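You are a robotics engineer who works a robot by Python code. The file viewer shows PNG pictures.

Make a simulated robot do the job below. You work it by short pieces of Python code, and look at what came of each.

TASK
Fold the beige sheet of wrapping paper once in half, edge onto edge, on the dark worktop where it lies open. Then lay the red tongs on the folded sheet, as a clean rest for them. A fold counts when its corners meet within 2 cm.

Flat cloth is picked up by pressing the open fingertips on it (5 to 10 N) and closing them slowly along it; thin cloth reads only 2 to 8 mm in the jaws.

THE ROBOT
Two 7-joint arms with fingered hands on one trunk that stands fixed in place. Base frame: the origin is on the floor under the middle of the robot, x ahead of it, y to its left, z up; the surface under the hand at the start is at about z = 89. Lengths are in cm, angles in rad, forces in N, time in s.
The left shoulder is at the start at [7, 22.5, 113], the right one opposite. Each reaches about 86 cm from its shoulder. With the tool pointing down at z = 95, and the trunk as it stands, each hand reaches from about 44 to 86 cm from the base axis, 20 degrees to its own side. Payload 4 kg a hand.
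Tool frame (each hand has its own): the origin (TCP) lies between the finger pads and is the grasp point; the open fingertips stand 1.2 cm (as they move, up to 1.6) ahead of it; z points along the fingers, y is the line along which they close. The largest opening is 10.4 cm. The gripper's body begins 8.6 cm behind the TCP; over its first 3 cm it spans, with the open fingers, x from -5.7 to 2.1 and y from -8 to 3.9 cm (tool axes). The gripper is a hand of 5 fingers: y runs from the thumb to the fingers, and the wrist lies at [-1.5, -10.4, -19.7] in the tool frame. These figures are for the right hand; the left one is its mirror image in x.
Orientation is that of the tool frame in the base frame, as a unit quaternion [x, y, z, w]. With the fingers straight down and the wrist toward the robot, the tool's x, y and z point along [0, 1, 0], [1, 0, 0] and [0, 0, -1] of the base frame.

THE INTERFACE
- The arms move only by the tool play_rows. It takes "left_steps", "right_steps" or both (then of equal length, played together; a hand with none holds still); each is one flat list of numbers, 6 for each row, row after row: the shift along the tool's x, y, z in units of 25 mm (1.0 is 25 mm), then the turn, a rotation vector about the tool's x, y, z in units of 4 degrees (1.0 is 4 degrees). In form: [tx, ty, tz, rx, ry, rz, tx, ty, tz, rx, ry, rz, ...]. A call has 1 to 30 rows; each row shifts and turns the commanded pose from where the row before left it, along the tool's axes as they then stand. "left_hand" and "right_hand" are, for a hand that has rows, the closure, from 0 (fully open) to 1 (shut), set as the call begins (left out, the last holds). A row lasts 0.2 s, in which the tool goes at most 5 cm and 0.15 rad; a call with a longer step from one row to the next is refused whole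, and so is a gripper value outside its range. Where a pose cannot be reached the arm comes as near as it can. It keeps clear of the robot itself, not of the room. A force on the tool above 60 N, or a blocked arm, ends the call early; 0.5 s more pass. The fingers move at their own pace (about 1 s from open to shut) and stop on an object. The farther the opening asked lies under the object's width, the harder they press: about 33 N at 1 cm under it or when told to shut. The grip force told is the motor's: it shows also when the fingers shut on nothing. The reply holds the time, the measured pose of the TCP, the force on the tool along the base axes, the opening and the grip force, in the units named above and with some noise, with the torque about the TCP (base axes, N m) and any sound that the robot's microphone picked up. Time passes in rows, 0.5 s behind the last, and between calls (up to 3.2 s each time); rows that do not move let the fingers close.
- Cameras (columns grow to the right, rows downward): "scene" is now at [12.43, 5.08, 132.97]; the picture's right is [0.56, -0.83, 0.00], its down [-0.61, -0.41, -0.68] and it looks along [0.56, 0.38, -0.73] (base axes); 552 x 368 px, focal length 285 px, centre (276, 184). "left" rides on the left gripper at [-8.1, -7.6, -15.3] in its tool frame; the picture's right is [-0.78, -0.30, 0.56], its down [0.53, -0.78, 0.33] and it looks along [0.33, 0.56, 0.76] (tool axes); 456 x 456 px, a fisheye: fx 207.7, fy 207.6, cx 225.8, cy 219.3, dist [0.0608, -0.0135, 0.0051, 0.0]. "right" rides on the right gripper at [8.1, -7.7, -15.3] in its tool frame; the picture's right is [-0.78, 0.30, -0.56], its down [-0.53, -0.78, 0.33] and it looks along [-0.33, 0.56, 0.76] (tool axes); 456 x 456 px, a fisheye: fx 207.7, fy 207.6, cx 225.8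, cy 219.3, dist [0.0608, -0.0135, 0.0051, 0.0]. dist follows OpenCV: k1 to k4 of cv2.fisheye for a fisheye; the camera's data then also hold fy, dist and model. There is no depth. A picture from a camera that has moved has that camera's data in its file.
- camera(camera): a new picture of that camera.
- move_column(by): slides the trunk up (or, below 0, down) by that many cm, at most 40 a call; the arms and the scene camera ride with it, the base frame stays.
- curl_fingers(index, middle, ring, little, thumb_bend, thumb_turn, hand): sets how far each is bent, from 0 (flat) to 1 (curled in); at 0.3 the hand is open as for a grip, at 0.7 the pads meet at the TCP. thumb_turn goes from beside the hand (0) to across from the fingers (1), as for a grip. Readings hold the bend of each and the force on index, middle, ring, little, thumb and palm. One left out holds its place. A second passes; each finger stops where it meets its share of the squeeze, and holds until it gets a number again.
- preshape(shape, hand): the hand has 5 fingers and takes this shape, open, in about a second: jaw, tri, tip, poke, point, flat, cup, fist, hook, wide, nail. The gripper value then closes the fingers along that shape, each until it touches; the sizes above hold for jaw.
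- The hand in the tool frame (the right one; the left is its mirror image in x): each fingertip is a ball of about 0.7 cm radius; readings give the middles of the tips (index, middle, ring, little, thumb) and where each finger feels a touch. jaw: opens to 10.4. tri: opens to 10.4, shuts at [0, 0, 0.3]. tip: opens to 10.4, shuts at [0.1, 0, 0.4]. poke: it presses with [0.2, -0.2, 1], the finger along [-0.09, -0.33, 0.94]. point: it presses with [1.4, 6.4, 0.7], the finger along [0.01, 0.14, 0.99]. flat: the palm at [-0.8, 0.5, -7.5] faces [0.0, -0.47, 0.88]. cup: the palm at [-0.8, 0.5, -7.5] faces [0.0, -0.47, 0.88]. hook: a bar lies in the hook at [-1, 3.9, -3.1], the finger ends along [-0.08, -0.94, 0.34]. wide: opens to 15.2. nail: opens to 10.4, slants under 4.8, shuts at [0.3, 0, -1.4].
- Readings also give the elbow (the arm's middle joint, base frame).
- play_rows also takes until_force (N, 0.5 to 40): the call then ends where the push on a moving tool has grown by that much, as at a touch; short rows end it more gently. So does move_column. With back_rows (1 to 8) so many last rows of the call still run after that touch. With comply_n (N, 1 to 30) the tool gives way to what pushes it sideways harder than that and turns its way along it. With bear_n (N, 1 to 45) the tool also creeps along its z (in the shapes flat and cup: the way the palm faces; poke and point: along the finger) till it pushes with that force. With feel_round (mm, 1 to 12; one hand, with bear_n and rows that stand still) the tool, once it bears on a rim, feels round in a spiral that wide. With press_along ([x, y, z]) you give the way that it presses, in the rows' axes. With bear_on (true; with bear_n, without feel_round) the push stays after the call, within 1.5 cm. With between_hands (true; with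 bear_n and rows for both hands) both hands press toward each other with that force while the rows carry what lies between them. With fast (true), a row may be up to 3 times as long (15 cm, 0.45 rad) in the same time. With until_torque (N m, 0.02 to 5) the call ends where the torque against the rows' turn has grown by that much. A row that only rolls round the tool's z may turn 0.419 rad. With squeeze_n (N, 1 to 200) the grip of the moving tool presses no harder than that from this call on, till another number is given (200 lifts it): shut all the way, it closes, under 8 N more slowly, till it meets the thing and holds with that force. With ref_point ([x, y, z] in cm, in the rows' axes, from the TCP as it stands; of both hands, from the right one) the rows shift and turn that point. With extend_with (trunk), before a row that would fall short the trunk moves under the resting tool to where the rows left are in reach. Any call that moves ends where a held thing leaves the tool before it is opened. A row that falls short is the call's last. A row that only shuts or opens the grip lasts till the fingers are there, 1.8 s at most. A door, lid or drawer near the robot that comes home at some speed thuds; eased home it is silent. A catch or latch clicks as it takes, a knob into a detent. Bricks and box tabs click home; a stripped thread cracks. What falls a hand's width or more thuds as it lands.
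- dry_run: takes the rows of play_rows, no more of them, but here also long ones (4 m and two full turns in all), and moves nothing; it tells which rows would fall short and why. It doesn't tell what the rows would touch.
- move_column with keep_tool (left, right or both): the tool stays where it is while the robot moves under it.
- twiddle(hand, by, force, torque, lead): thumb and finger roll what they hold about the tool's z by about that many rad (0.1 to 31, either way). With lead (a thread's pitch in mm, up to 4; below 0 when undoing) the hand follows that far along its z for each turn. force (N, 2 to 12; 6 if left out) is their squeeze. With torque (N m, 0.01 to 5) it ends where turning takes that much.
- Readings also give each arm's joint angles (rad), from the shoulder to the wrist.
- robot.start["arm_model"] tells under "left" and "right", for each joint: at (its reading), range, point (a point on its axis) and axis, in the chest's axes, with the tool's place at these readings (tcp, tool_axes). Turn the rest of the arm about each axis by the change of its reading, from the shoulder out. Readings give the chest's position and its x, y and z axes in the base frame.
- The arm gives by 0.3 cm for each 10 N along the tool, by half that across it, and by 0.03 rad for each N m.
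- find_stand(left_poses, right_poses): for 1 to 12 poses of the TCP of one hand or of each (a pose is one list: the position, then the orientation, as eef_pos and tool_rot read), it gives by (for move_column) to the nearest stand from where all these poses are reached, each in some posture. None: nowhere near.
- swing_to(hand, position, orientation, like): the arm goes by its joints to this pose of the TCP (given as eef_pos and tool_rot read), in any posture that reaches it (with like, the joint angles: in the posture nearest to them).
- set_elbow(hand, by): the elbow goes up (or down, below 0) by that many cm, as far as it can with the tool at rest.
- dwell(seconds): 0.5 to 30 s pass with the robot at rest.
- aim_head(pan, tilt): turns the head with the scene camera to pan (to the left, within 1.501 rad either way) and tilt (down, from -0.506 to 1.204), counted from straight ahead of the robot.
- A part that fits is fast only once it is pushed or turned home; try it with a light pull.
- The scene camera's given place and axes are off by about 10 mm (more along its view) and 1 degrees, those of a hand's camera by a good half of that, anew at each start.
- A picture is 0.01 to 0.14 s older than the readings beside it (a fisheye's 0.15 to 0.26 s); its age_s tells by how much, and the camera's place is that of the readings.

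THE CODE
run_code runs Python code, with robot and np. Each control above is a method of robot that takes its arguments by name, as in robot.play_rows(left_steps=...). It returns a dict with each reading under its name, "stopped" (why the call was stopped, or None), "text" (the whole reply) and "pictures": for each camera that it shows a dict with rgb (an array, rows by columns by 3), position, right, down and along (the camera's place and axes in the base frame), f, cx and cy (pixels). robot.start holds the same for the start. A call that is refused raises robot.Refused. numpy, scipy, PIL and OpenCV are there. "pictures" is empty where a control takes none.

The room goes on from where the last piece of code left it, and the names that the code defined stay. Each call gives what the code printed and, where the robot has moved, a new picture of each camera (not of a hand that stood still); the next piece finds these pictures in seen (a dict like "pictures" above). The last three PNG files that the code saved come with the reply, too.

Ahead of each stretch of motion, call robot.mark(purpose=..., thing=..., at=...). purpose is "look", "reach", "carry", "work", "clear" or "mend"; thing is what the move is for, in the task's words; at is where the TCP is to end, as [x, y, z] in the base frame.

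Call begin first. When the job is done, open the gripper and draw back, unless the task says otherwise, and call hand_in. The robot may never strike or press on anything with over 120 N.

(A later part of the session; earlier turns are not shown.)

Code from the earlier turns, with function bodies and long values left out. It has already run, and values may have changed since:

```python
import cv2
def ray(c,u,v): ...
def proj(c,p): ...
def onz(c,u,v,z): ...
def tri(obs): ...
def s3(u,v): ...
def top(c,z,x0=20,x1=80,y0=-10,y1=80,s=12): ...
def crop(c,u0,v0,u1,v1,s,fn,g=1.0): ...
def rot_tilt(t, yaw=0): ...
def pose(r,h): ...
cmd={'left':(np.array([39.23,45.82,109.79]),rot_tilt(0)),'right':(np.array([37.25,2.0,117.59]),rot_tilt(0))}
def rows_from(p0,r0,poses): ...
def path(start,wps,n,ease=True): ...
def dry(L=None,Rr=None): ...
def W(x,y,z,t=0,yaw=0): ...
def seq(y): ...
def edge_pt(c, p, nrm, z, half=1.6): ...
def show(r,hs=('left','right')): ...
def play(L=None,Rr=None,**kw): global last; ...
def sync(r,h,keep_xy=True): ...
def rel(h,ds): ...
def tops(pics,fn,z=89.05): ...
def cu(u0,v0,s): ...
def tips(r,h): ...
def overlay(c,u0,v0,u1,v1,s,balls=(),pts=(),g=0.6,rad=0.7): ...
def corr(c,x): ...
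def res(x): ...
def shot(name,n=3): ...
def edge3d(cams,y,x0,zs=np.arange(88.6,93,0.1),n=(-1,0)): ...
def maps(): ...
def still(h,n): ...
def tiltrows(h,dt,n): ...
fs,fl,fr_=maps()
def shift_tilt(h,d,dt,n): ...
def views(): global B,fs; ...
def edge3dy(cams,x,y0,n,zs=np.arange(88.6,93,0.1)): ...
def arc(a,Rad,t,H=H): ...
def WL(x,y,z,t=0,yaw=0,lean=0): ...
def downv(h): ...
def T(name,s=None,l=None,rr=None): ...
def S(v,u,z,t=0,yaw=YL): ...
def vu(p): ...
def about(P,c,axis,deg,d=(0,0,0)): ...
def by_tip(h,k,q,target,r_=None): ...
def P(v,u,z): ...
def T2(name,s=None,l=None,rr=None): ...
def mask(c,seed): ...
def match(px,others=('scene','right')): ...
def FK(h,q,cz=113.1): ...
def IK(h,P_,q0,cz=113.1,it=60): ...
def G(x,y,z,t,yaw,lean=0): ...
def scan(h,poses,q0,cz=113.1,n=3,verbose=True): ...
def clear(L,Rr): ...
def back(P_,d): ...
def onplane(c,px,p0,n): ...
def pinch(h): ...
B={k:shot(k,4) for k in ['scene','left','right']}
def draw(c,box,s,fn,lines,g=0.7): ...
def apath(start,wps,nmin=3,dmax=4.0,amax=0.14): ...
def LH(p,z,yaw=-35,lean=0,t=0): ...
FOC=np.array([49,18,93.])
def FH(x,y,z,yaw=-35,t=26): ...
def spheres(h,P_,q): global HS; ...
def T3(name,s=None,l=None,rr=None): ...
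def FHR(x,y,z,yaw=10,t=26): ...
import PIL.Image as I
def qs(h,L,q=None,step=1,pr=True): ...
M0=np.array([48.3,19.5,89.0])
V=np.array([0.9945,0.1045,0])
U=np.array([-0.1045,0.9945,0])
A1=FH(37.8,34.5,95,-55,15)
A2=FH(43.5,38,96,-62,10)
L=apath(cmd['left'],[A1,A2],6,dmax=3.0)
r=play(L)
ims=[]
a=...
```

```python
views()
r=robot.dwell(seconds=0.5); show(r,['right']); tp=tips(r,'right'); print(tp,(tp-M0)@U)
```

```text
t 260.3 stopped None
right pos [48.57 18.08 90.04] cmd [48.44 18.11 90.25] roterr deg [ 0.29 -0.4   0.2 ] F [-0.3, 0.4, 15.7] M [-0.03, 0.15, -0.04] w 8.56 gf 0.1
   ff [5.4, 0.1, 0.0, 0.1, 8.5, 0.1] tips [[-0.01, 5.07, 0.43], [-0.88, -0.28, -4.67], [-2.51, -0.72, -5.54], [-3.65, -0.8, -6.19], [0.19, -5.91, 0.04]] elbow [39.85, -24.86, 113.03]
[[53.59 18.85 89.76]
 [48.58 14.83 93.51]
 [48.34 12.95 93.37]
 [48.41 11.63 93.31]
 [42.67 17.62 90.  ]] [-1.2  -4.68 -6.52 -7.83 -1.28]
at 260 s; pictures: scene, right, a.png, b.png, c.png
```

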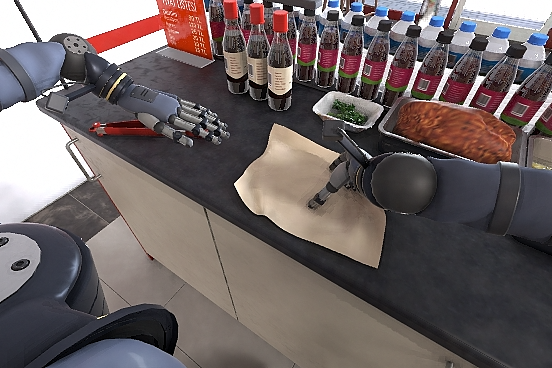

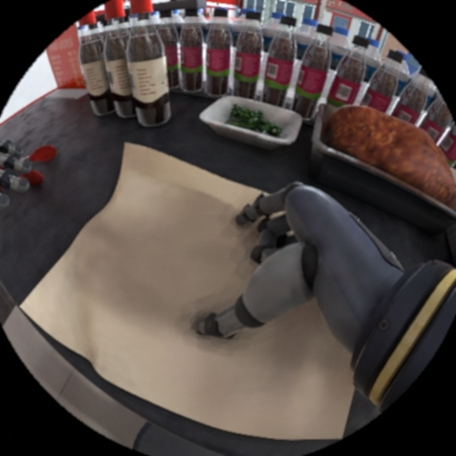

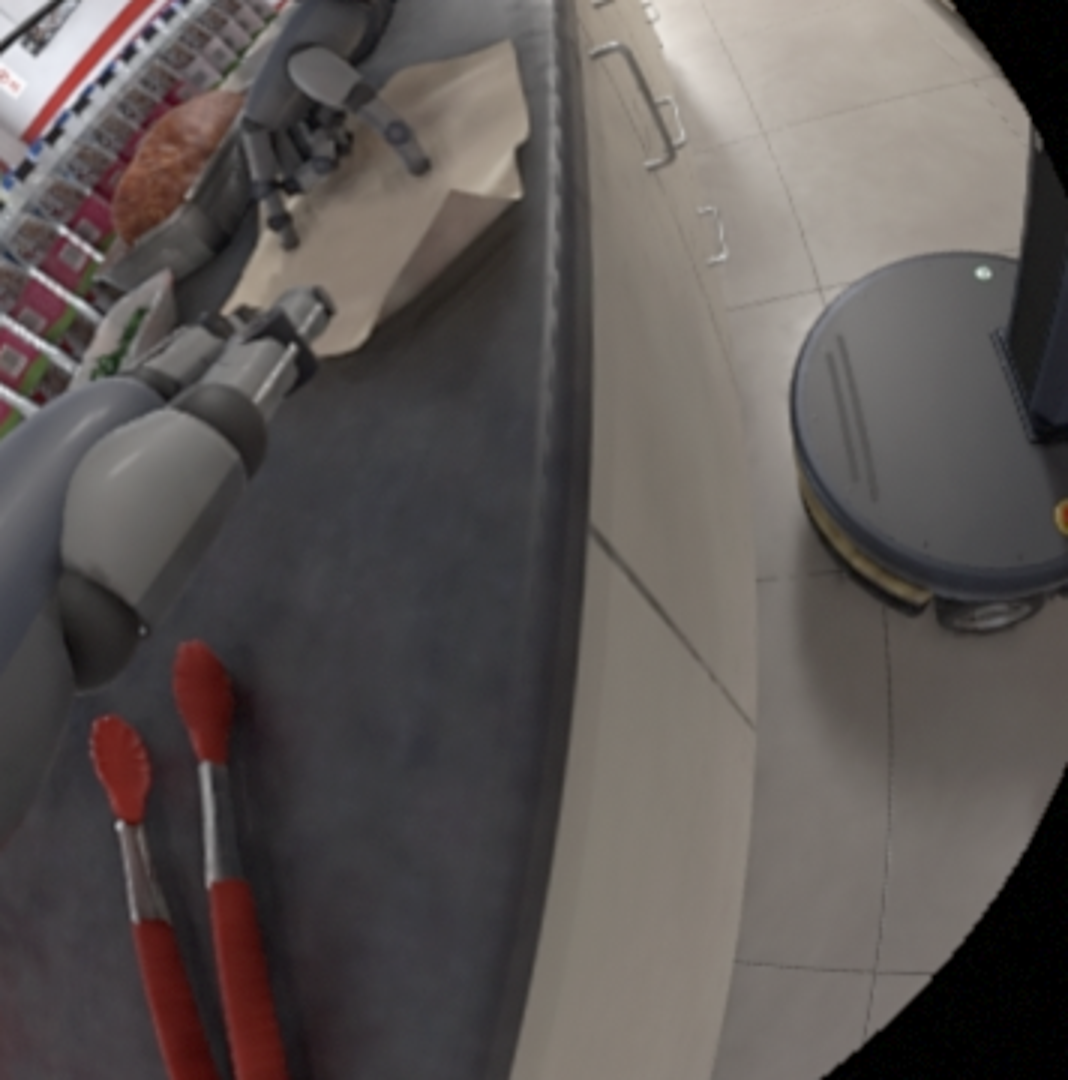

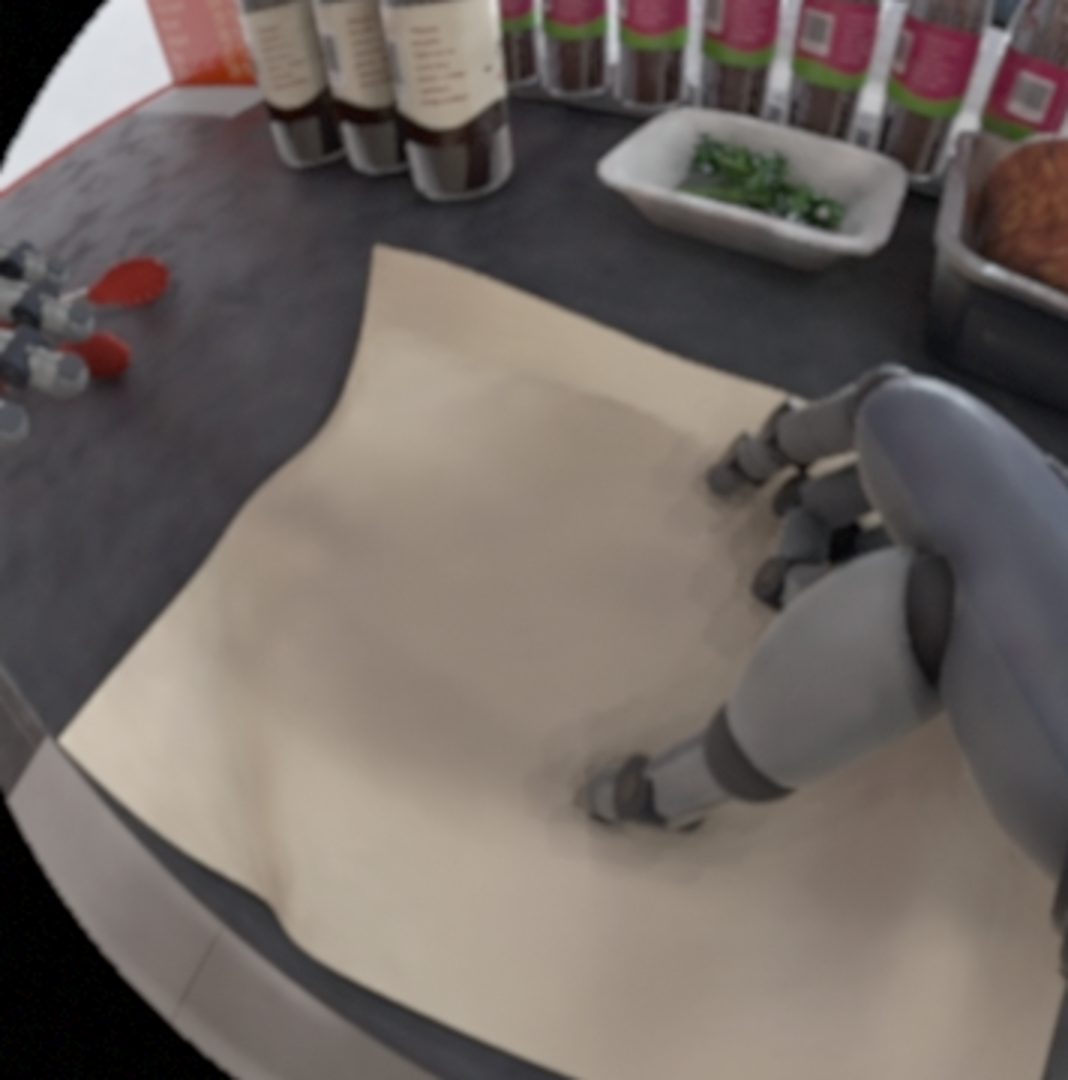

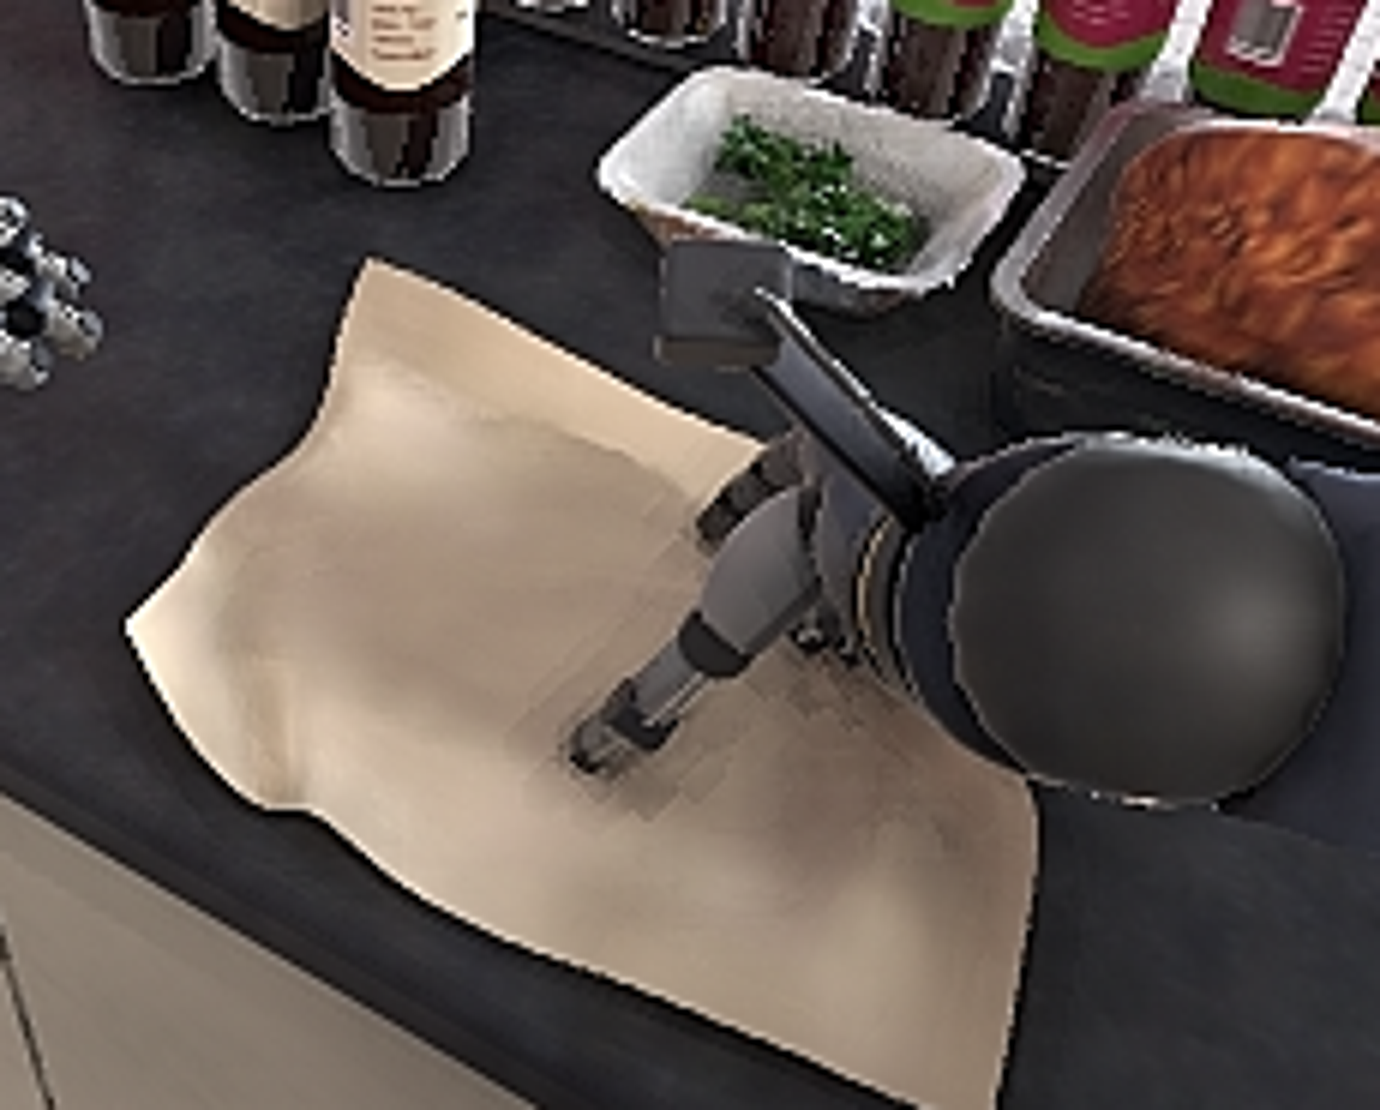

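```python
zl=fl
NL=T3('NL',s=(125,626),rr=(58,740),l=(452,190))
FL=T3('FL',s=(370,257),rr=(375,243))
T3('left valley',s=(305,440),rr=(305,447))
T3('left ridge',s=(232,503),rr=(245,508))
T3('left low',s=(186,560),rr=(180,590))
T3('near ridge',s=(305,810),rr=(290,940))
for nm,uv in (('a',(362,347)),('b',(330,357)),('c',(385,305)),('d',(415,250))):
    print(nm,[np.round(onplane(B['left'],*fl(*uv),np.array([45,y,90.]),np.array([0,1,0.])),1) for y in (31.5,33)])
print('NR',onz(B['scene'],379.5,268,89.3),onz(B['left'],*fl(512,41),89.3))
I.fromarray(np.hstack([top(B['scene'],89.3,28,70,-5,45,14),top(B['right'],89.3,28,70,-5,45,14)])).save('a.png')
```

```text
NL [35.6 30.1 94.1] err 1.6
FL [54.2 33.7 94.7] err 0.1
left valley [46.9 31.5 92.2] err 1.6
left ridge [44.2 32.8 90.9] err 0.1
left low [40.6 31.9 91.7] err 0.5
near ridge [34.8 23.  91.1] err 0.9
Traceback (most recent call last):
  File "code117", line 10, in <module>
    print(nm,[np.round(onplane(B['left'],*fl(*uv),np.array([45,y,90.]),np.array([0,1,0.])),1) for y in (31.5,33)])
                       ~~~~~~~^^^^^^^^^^^^^^^^^^^^^^^^^^^^^^^^^^^^^^^^^^^^^^^^^^^^^^^^^^^^
TypeError: onplane() takes 4 positional arguments but 5 were given
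at 260 s; pictures: none, as the robot has not moved
```

```python
def ony(c,u,v,y):
    d=ray(c,u,v); return c['position']+d*(y-c['position'][1])/d[1]
print(B['left']['position'])
for nm,uv in (('b',(325,357)),('a',(362,347)),('c',(385,305)),('d',(415,250))):
    print(nm,[np.round(ony(B['left'],*fl(*uv),y),1) for y in (31.5,33)])
# left edge seen from scene & right: intersect the two outline curves
S=[(370,257),(345,320),(330,385),(305,440),(270,478),(232,503),(205,530),(186,560),(155,595),(125,626)]
Rg=np.array([(375,243),(368,300),(355,360),(335,415),(305,447),(275,475),(245,508),(215,550),(180,590),(120,665),(58,740)],float)
tt=np.linspace(0,len(Rg)-1,200); Ri=np.stack([np.interp(tt,np.arange(len(Rg)),Rg[:,k]) for k in (0,1)],1)
for s in S:
    best=min(((np.abs(tri([(B['scene'],*fs(*s)),(B['right'],*fr_(*q))])[1]).sum(),i) for i,q in enumerate(Ri)))
    print(s,np.round(tri([(B['scene'],*fs(*s)),(B['right'],*fr_(*Ri[best[1]]))])[0],1),round(best[0],2))
print('NR',onz(B['scene'],379.5,268,89.3),onz(B['left'],*fl(512,41),89.3))
crop(B['left'],170,60,290,200,8,'b.png',0.7)
I.fromarray(np.hstack([top(B['scene'],89.3,28,70,-5,45,14),top(B['right'],89.3,28,70,-5,45,14)])).save('a.png')
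```

```text
[ 25.34  50.75 105.6 ]
b [array([46.6, 31.5, 89. ]), array([44.9, 33. , 90.3])]
a [array([44.2, 31.5, 88.8]), array([42.7, 33. , 90.1])]
c [array([41.2, 31.5, 90.7]), array([40. , 33. , 91.9])]
d [array([38. , 31.5, 92.9]), array([37. , 33. , 93.9])]
(370, 257) [54.2 33.7 94.7] 0.2
(345, 320) [53.3 34.3 92.2] 0.2
(330, 385) [51.  33.4 91.1] 0.1
(305, 440) [48.5 32.8 90.6] 0.1
(270, 478) [45.2 31.8 91.8] 0.1
(232, 503) [44.2 32.7 91. ] 0.0
(205, 530) [42.8 32.9 90.6] 0.0
(186, 560) [40.3 31.5 92.1] 0.1
(155, 595) [37.8 30.7 93.1] 0.0
(125, 626) [35.5 29.8 94.3] 0.2
NR [37.42  2.96 89.3 ] [36.96  4.58 89.3 ]
at 260 s; pictures: b.png, a.png
```

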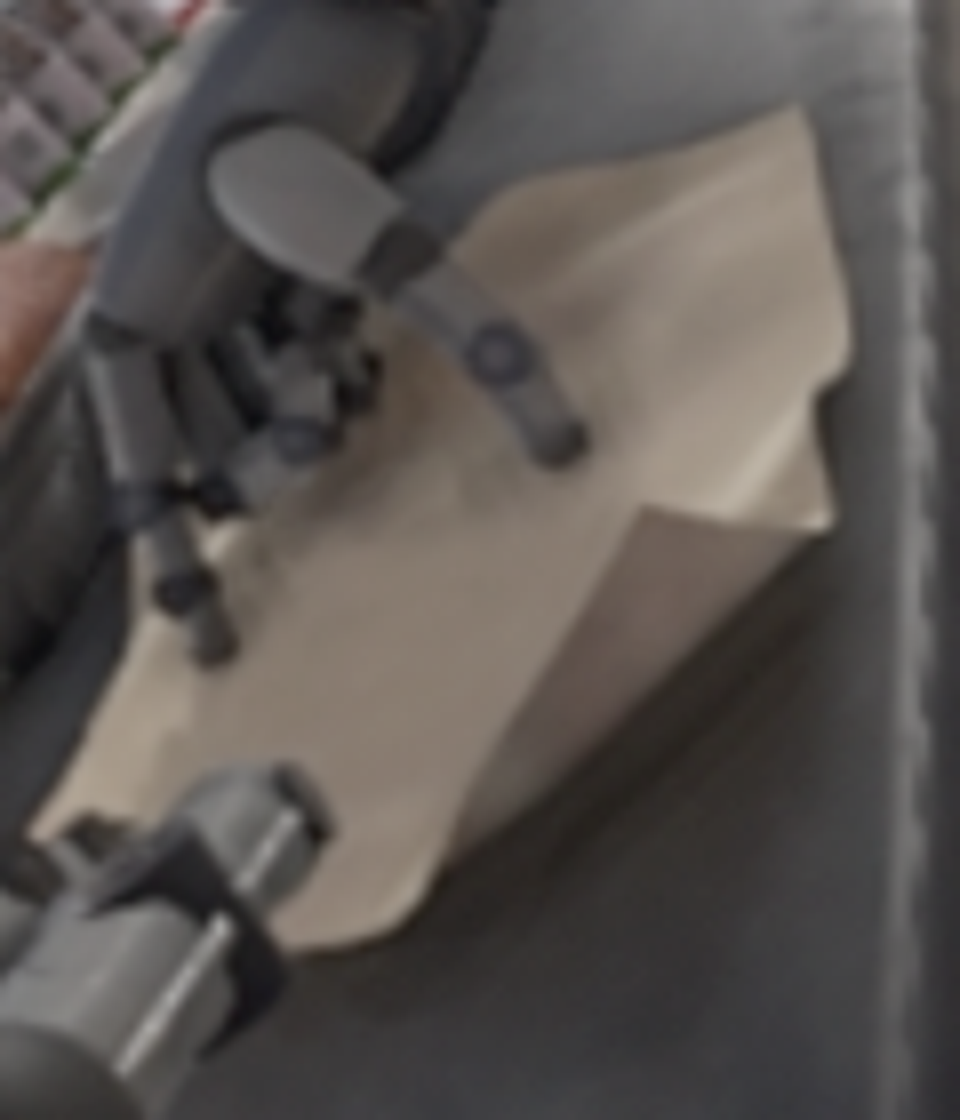

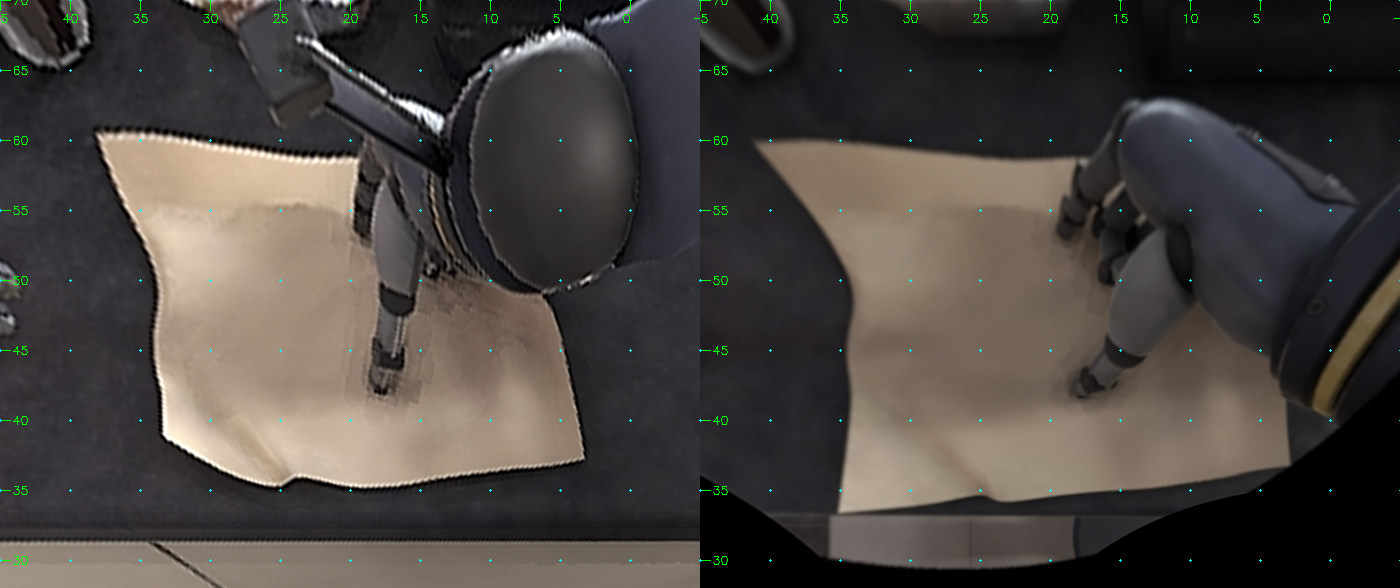

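```python
MT=np.array([1.1,10.62,-1.98])
def FT(x,y,z,yaw=-62,t=23):
    q=rot_tilt(t,yaw); return (np.array([x,y,z])-q.apply(MT),q)
H0=np.array([47.1,19.35,89.2])
def arcp(a,d=11.0,v=-0.3): 
    a=np.radians(a); return H0+v*V+d*np.cos(a)*U+d*np.sin(a)*np.array([0,0,1])
P0=FT(40.6,36.8,90.6); P1=FT(42.0,33.6,89.8); P2=FT(43.8,30.2,89.9)
La=apath(cmd['left'],[P0,P1],6,dmax=2.0)
Lb=path(P1,[P2,FT(*arcp(12,10.8,-1.2),-62,22),FT(*arcp(35,10.8,-0.4),-62,18)],14,ease=False)
Lc=[FT(*arcp(a,10.8,-0.4),-62,18-10*(a-35)/70) for a in np.linspace(35,105,15)[1:]]
o=qs('left',La+Lb+Lc,step=3)
clear(La+Lb+Lc,None); print(dry(La+Lb)[:300])
```

```text
[ 1.29  1.81 -1.43  1.72  2.47 -1.18 -1.41] 0.0 0.39
   [ 1.75  1.86 -2.    1.7   2.55 -1.15 -1.61] 0.0 0.31
   [ 1.94  1.87 -2.23  1.75  2.53 -1.07 -1.61] 0.0 0.34
   [ 1.9   1.82 -2.23  1.82  2.54 -0.95 -1.59] 0.0 0.32
   [ 1.89  1.77 -2.24  1.85  2.56 -0.89 -1.57] 0.0 0.31
   [ 1.91  1.76 -2.18  1.87  2.49 -0.91 -1.45] 0.0 0.37
   [ 1.91  1.75 -2.11  1.9   2.42 -0.93 -1.33] 0.0 0.44
   [ 1.92  1.75 -2.04  1.94  2.35 -0.96 -1.2 ] 0.0 0.52
   [ 1.94  1.72 -1.96  2.    2.27 -0.98 -1.04] 0.0 0.51
   [ 1.96  1.68 -1.91  2.06  2.2  -0.98 -0.89] 0.0 0.46
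   [ 1.97  1.62 -1.88  2.11  2.13 -0.97 -0.74] 0.0 0.4
   [ 1.98  1.55 -1.87  2.16  2.06 -0.95 -0.6 ] 0.0 0.36
   [ 1.98  1.5  -1.87  2.18  2.01 -0.92 -0.51] 0.0 0.33
gap between the arms: [19.6, 19.6, 19.5, 19.3, 18.8, 17.9, 16.2, 14.9, 13.8, 12.8, 12.0, 11.3, 10.9, 10.7, 10.4, 10.3, 10.1, 10.0, 9.9, 9.8, 9.8, 9.8, 9.6, 9.5, 9.2, 8.8, 8.3, 7.8, 7.0, 6.3, 5.5, 4.7, 3.9, 3.1, 2.3, 1.5] 
lowest non-tip part: 87.1
every row is in reach
left fingertips at the last pose, as now bent (base frame): [[43.3, 27.9, 95.6], [45.7, 27.9, 95.4], [47.4, 29.8, 95.6], [48.1, 33.1, 96.1], [38.7, 30.5, 96.5]]
at 263 s; pictures: scene
```

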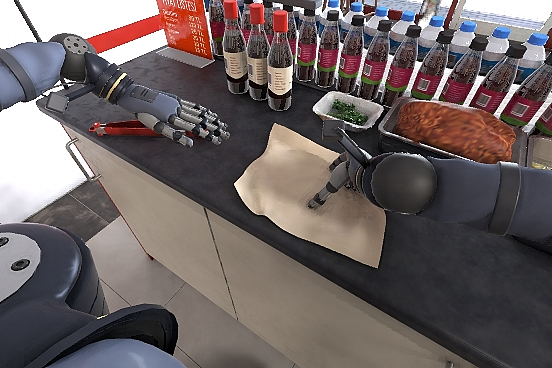

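```python
robot.mark(purpose='work',thing='wrapping paper',at=[float(v) for v in P2[0]])
L=path(cmd['left'],[P0,P1,FT(43.2,31.3,89.85)],14)
r=play(L); show(r); print(tips(r,'left')); tp=tips(r,'right'); print(tp[[0,4]],(tp[[0,4]]-M0)@U)
def quick():
    global B,fs
    B={k:shot(k,1) for k in ['scene','left','right']}
    crop(B['left'],100,60,456,420,3,'a.png',0.7); crop(B['right'],0,60,356,420,3,'b.png',0.7)
    uv=proj(B['scene'],FOC).astype(int); u0,v0=max(0,uv[0]-115),max(0,uv[1]-90)
    crop(B['scene'],u0,v0,u0+230,v0+185,6,'c.png',1.0); fs=cu(u0,v0,6)
quick()
```

```text
t 266.4 stopped None
left pos [37.95 38.52 83.94] cmd [38.   38.73 83.88] roterr deg [ 0.13 -0.29  0.05] F [-0.8, -0.4, -0.1] M [0.03, 0.03, 0.0] w 9.6 gf 0.0
   ff [0.1, 0.0, 0.1, 0.0, 0.0, 0.0] tips [[-1.24, 9.61, -2.36], [1.01, 10.64, -2.01], [3.3, 9.75, -2.36], [5.56, 7.43, -3.56], [-4.0, 5.6, -4.69]] elbow [3.49, 55.51, 111.76]
right pos [48.53 18.03 90.04] cmd [48.44 18.11 90.25] roterr deg [ 0.31 -0.32  0.48] F [-1.8, -1.3, 13.9] M [0.03, 0.15, -0.03] w 8.54 gf 0.1
   ff [5.0, 0.0, 0.1, 0.0, 7.7, 0.0] tips [[0.03, 4.99, 0.5], [-0.88, -0.28, -4.67], [-2.51, -0.72, -5.54], [-3.65, -0.8, -6.19], [0.1, -5.8, 0.07]] elbow [39.85, -24.86, 113.03]
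[[40.55 30.93 89.86]
 [43.05 31.03 89.96]
 [44.62 32.95 89.94]
 [45.39 36.31 90.15]
 [35.95 33.69 90.42]]
[[53.46 18.88 89.72]
 [42.75 17.5  89.94]] [-1.15 -1.41]
at 267 s; pictures: scene, left, a.png, b.png, c.png
```

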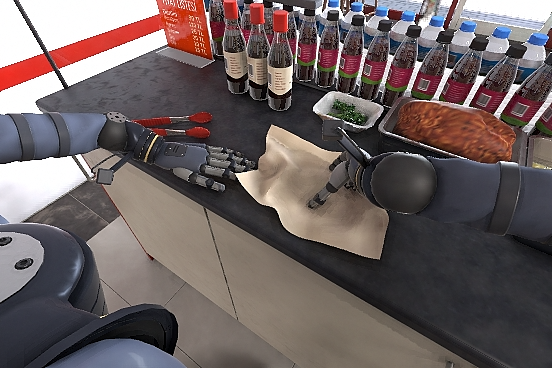

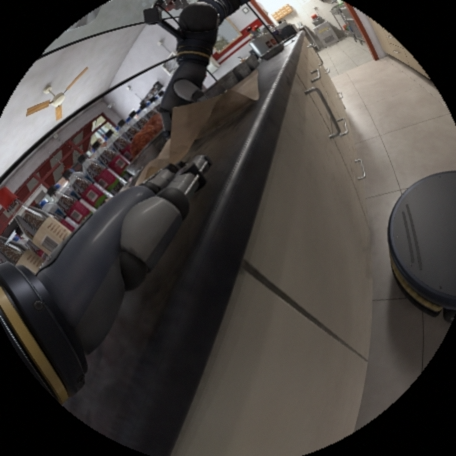

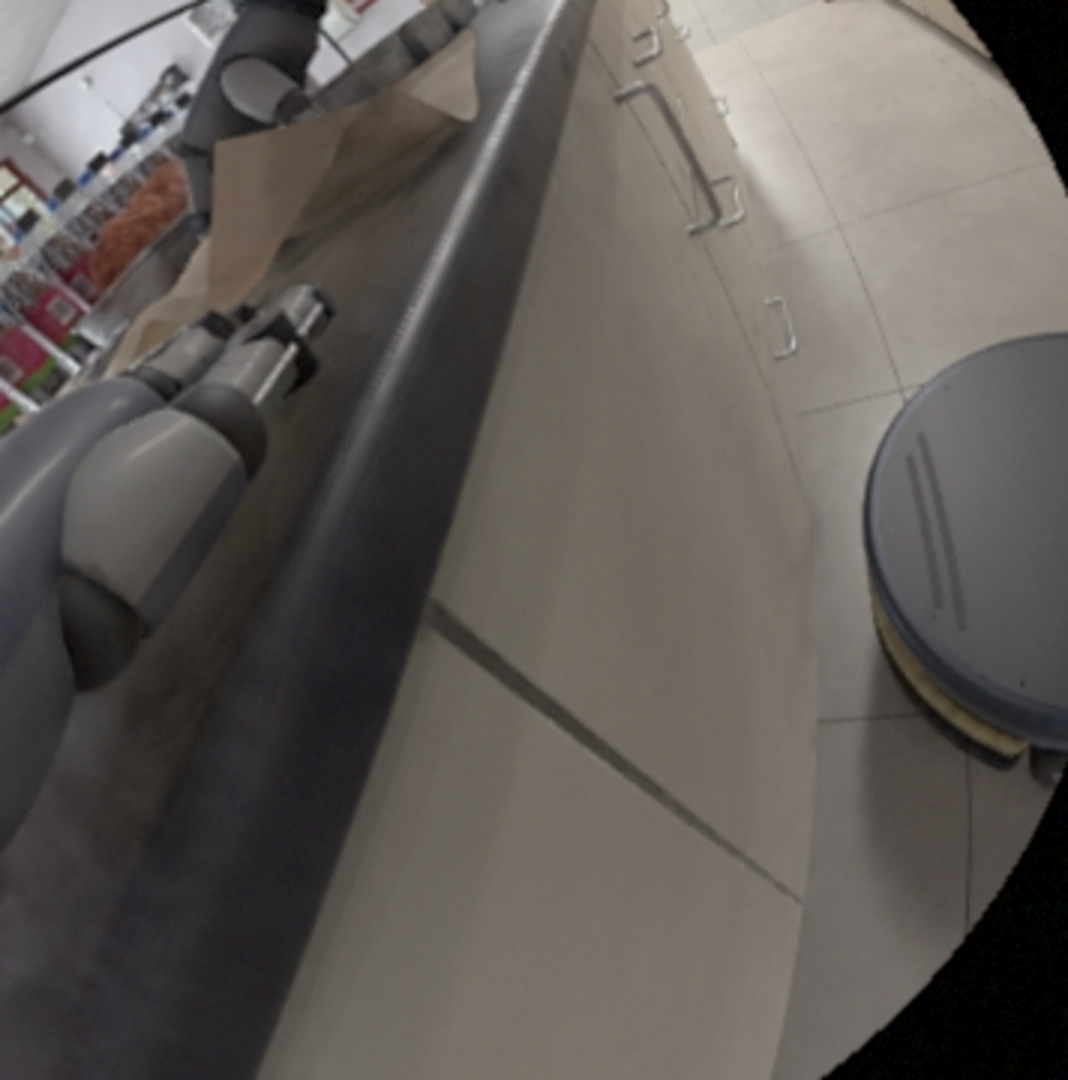

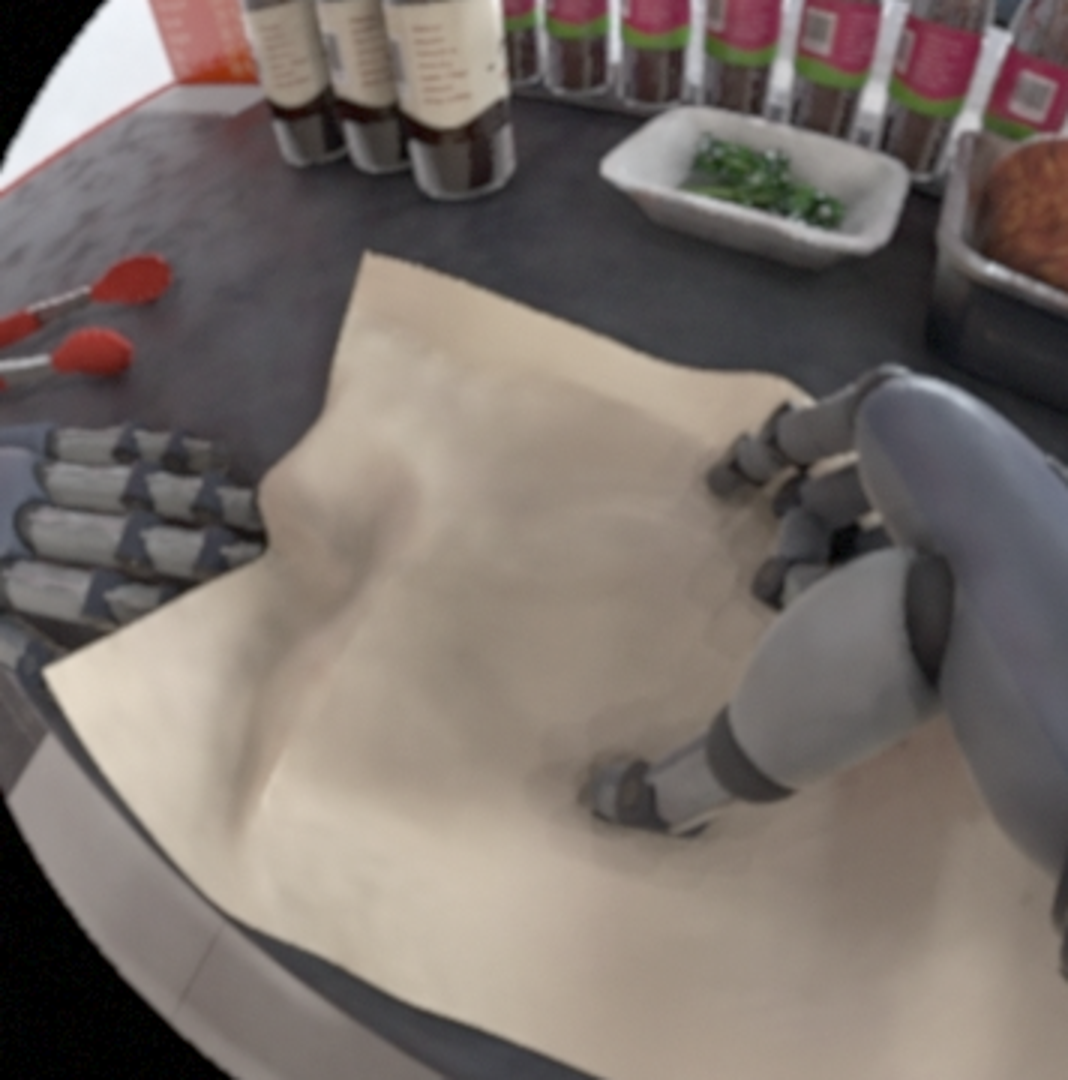

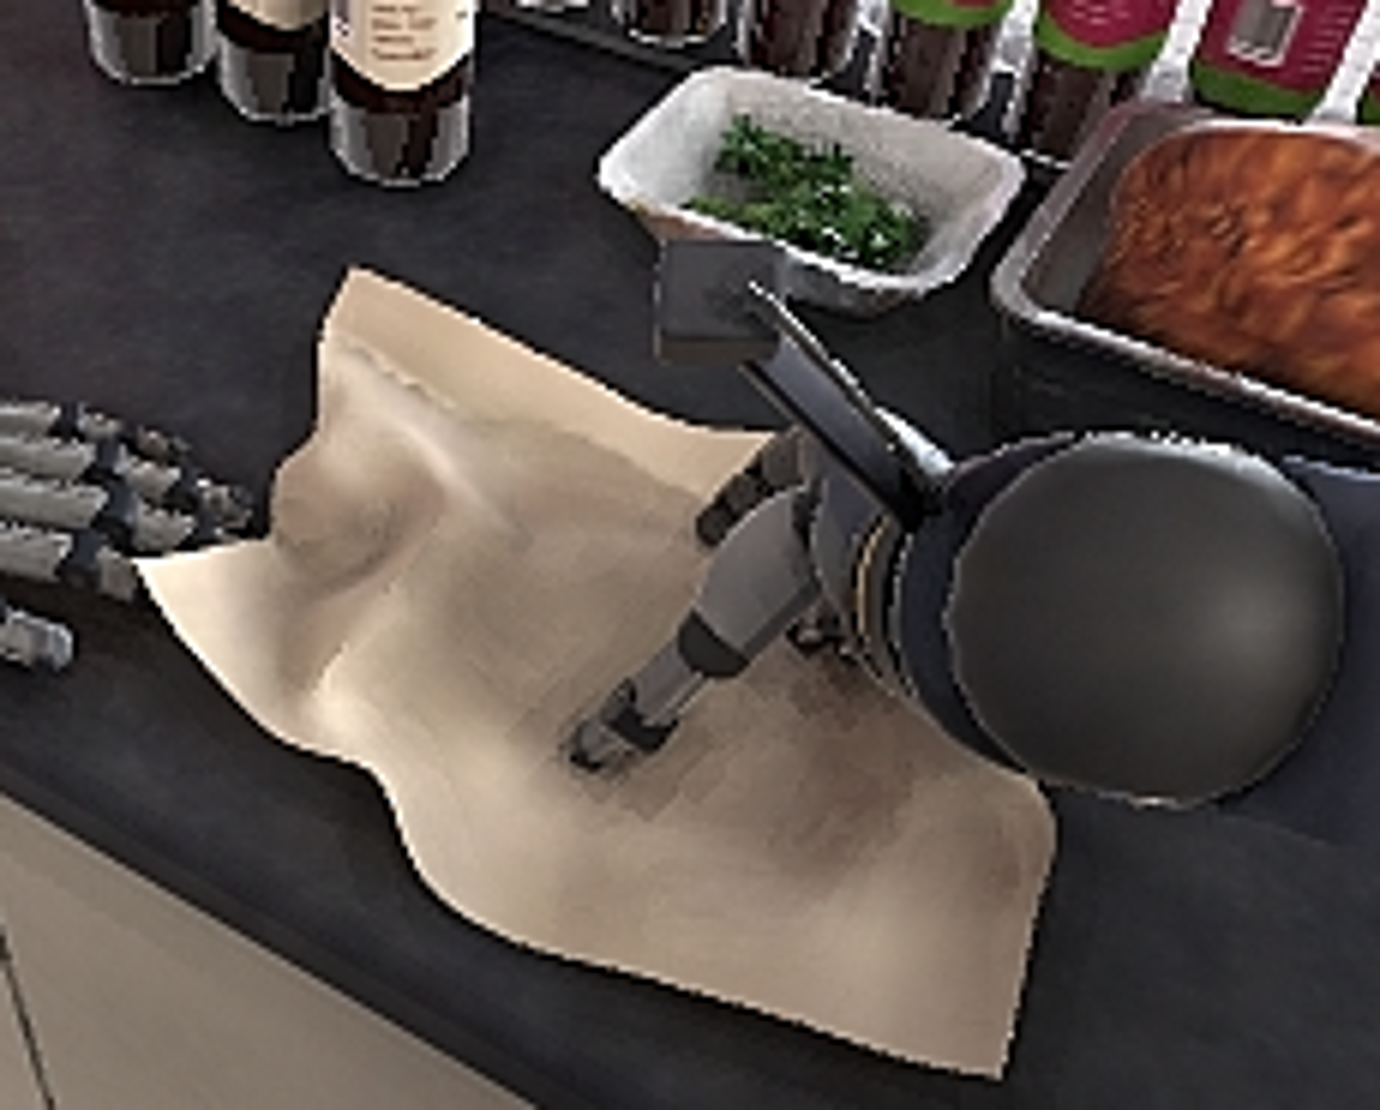

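```python
L=path(cmd['left'],[FT(*arcp(10,12.2,-2.6),-62,25),FT(*arcp(28,11.8,-2.2),-62,30)],9)
print(dry(L)[:100])
r=play(L); show(r); print(tips(r,'left')); tp=tips(r,'right'); print(tp[[0,4]],(tp[[0,4]]-M0)@U)
quick()
```

```text
every row is in reach
left fingertips at the last pose, as now bent (base frame): [[41.3, 29.3, 94.7
t 271.9 stopped None
left pos [38.96 36.14 87.69] cmd [39.   36.21 87.72] roterr deg [ 0.51 -0.07  0.33] F [0.8, 0.3, 0.5] M [-0.02, 0.03, 0.05] w 9.6 gf 0.1
   ff [0.0, 0.0, 0.0, 0.1, 0.0, 0.0] tips [[-1.24, 9.61, -2.36], [1.03, 10.63, -2.01], [3.3, 9.75, -2.36], [5.56, 7.43, -3.56], [-4.0, 5.6, -4.69]] elbow [2.61, 55.43, 111.81]
right pos [48.51 18.04 90.06] cmd [48.44 18.11 90.25] roterr deg [ 0.22 -0.2   0.35] F [-0.8, -0.4, 15.0] M [-0.06, 0.25, -0.02] w 8.53 gf 0.1
   ff [4.6, 0.0, 0.0, 0.0, 8.6, 0.1] tips [[0.03, 4.99, 0.5], [-0.88, -0.28, -4.67], [-2.51, -0.72, -5.54], [-3.65, -0.8, -6.19], [0.1, -5.8, 0.07]] elbow [39.85, -24.86, 113.03]
[[41.25 29.2  94.48]
 [43.75 29.35 94.69]
 [45.3  31.25 94.57]
 [46.05 34.62 94.48]
 [36.62 31.98 94.51]]
[[53.44 18.88 89.72]
 [42.73 17.52 89.97]] [-1.15 -1.39]
at 273 s; pictures: scene, left, a.png, b.png, c.png
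```

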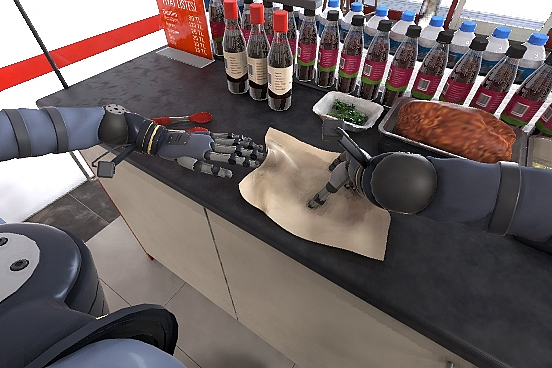

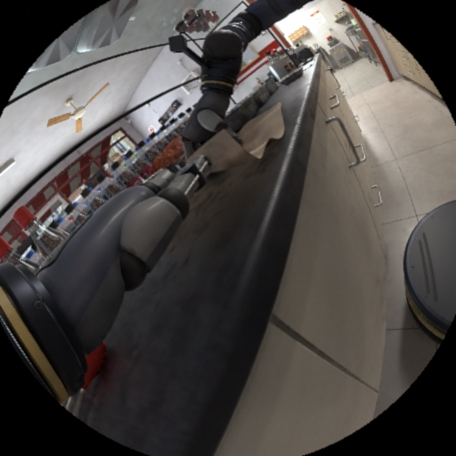

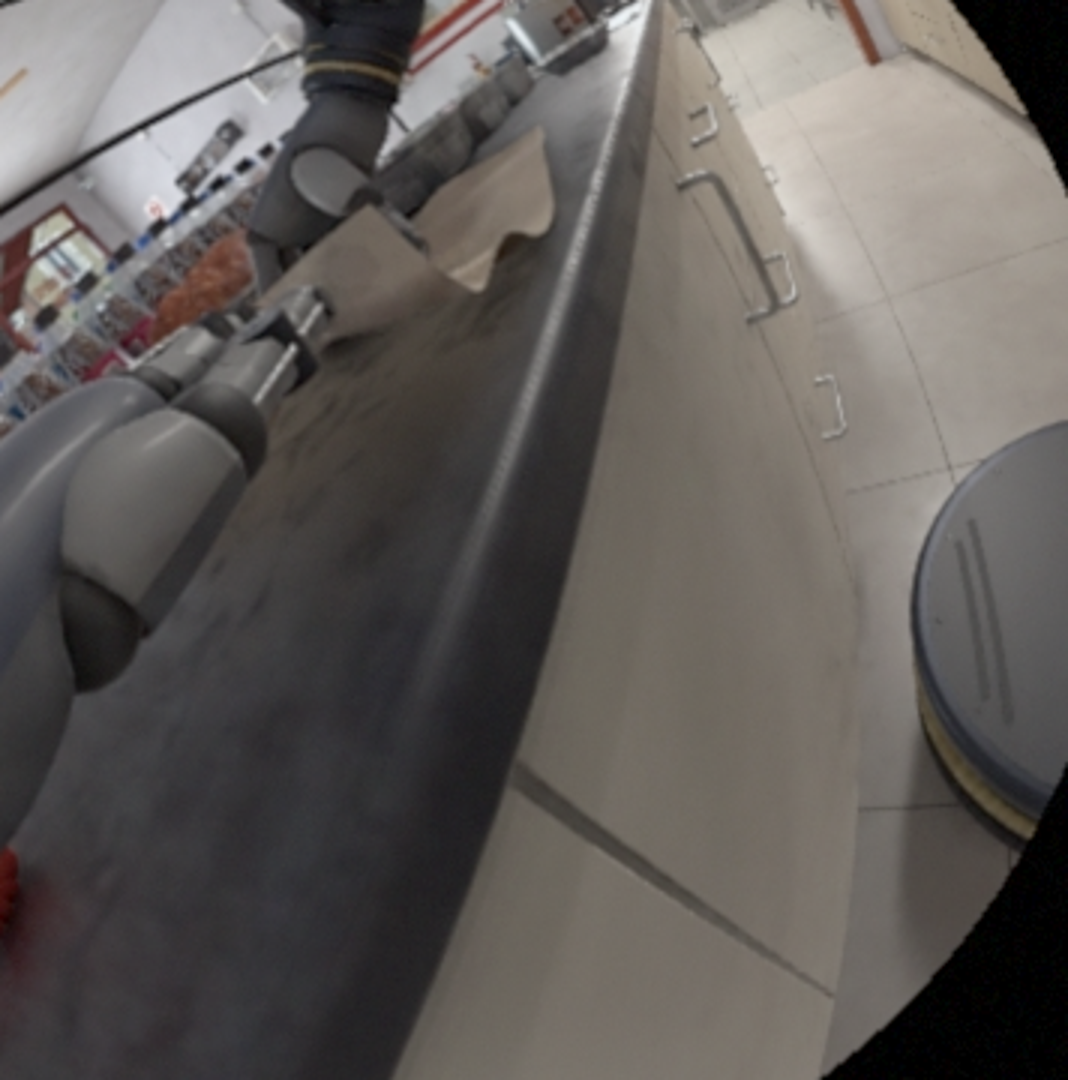

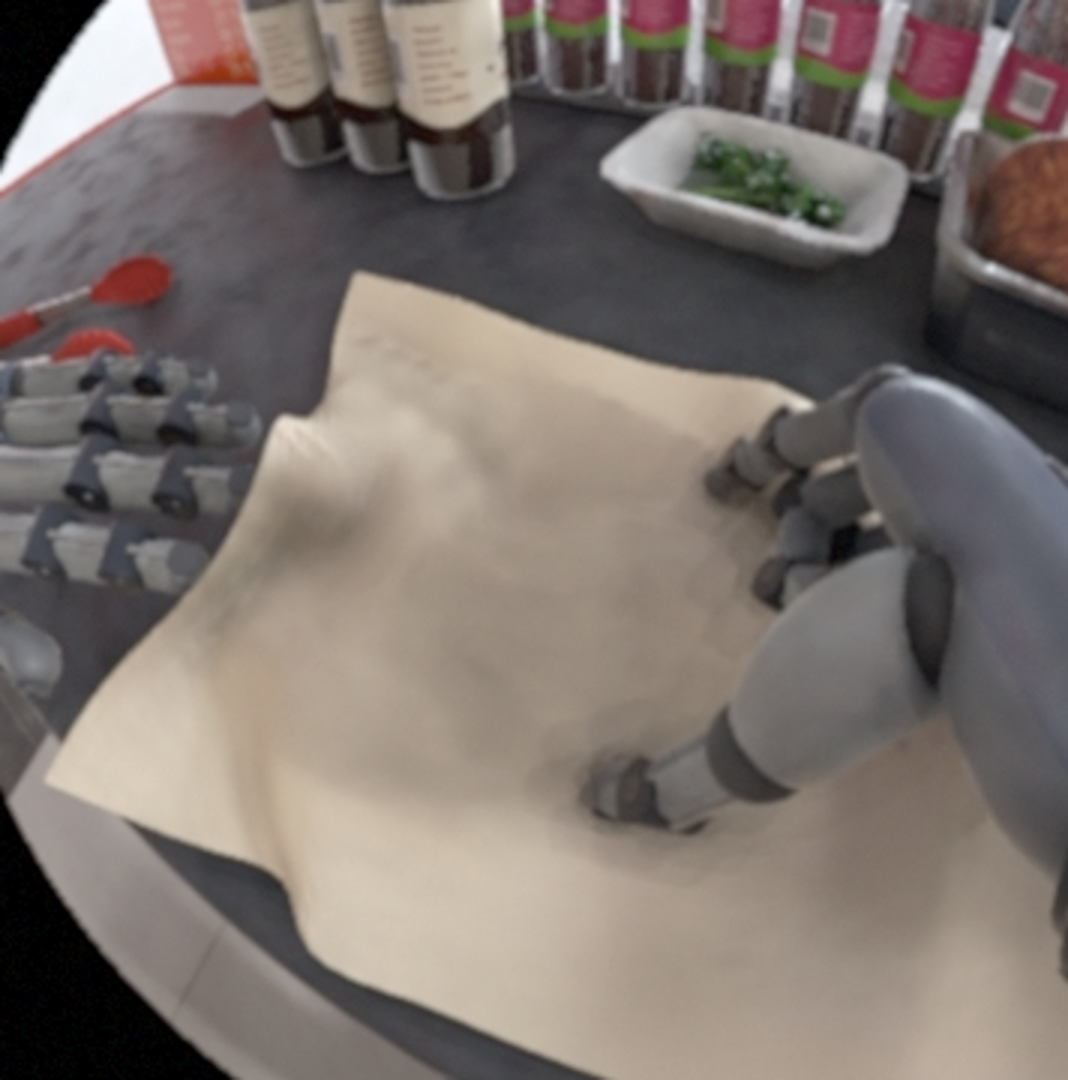

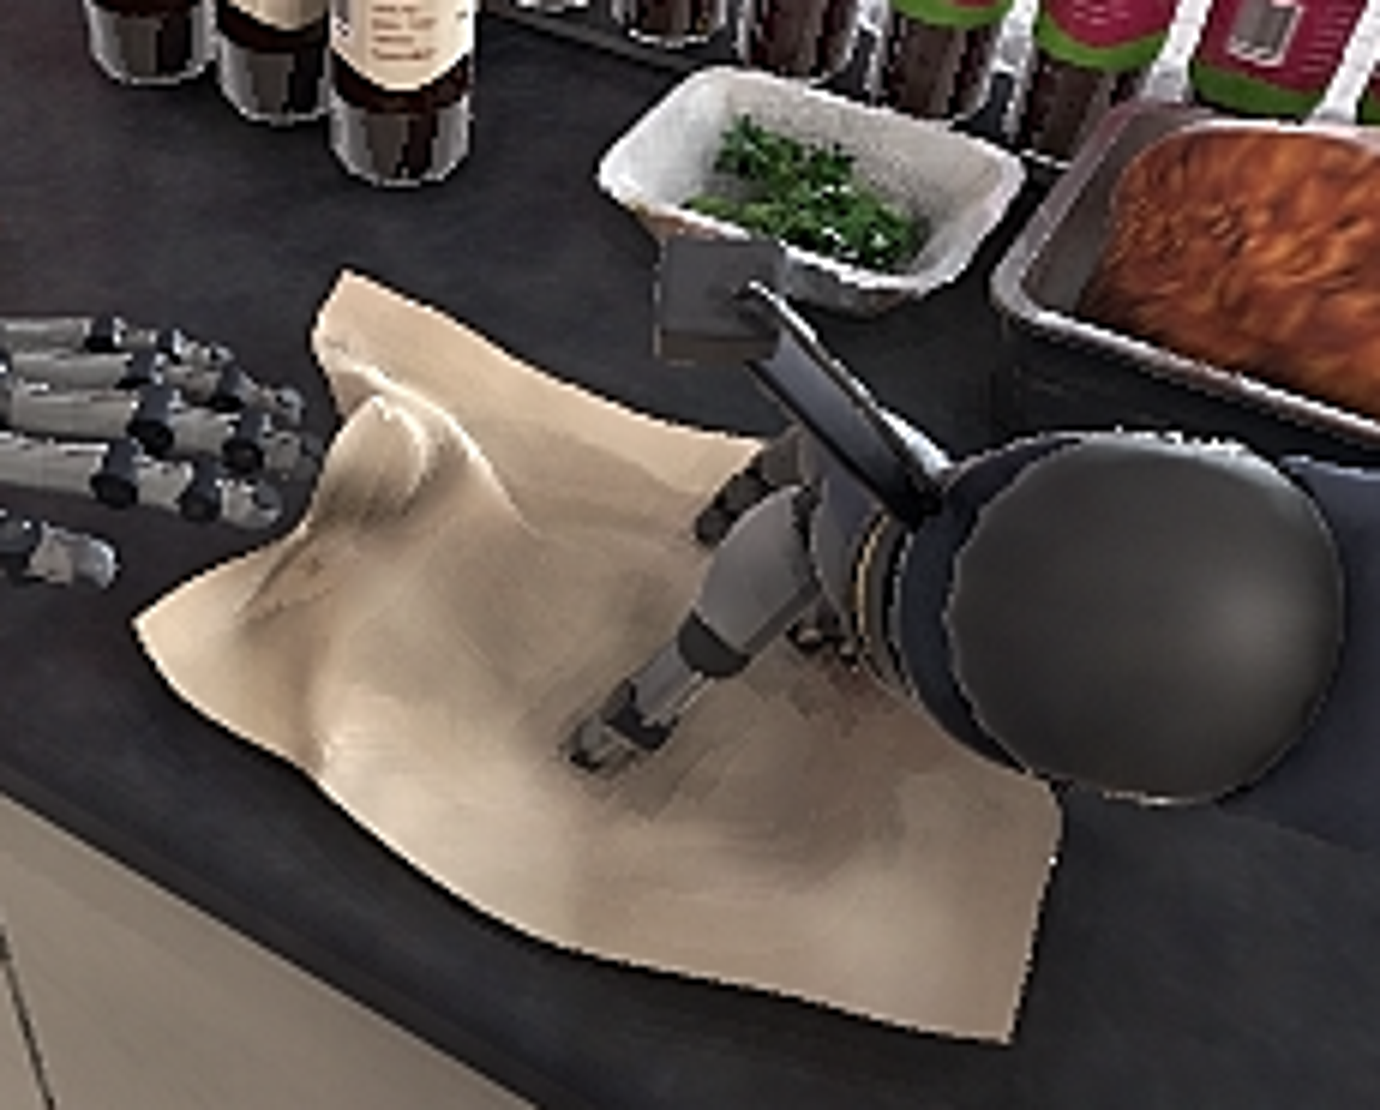

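```python
def curve3(S,Rg,n=300):
    Rg=np.array(Rg,float); tt=np.linspace(0,len(Rg)-1,n); Ri=np.stack([np.interp(tt,np.arange(len(Rg)),Rg[:,k]) for k in (0,1)],1)
    out=[]
    for s in S:
        best=min(((np.abs(tri([(B['scene'],*fs(*s)),(B['right'],*fr_(*q))])[1]).sum(),i) for i,q in enumerate(Ri)))
        p=tri([(B['scene'],*fs(*s)),(B['right'],*fr_(*Ri[best[1]]))])[0]; out.append(p)
        print(s,np.round(p,1),'v,u',np.round([(p-H0)@V,(p-H0)@U],1),round(best[0],2))
    return np.array(out)
curve3([(345,270),(311,335),(335,390),(380,397),(335,440),(310,500),(290,535),(220,570),(133,622)],
       [(356,271),(335,330),(325,395),(310,417),(280,417),(255,480),(225,540),(190,590),(120,665),(47,780)])
tp=tips(r,'left')
for k in range(5): print(k,np.round((proj(B['right'],tp[k])-[0,60])*3),np.round([(tp[k]-H0)@V,(tp[k]-H0)@U,tp[k][2]],1))
```

```text
(345, 270) [53.5 34.4 93.9] v,u [ 7.9 14.3] 4.0
(311, 335) [52.2 35.1 91.9] v,u [ 6.7 15.1] 0.4
(335, 390) [48.8 31.7 93.1] v,u [ 3.  12.1] 0.3
(380, 397) [46.8 28.4 95.7] v,u [0.6 9.1] 0.3
(335, 440) [44.3 28.5 95.7] v,u [-1.8  9.4] 0.3
(310, 500) [41.4 27.3 96. ] v,u [-4.9  8.5] 0.1
(290, 535) [38.3 25.8 97.9] v,u [-8.1  7.3] 0.1
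(220, 570) [37.9 28.1 95.6] v,u [-8.3  9.6] 0.1
(133, 622) [36.5 30.6 93.1] v,u [-9.3 12.3] 0.1
0 [192. 568.] [-4.8 10.4 94.5]
1 [244. 489.] [-2.3 10.3 94.7]
2 [243. 428.] [-0.5 12.  94.6]
3 [202. 380.] [ 0.6 15.3 94.5]
4 [ 40. 655.] [-9.1 13.7 94.5]
at 273 s; pictures: none, as the robot has not moved
```

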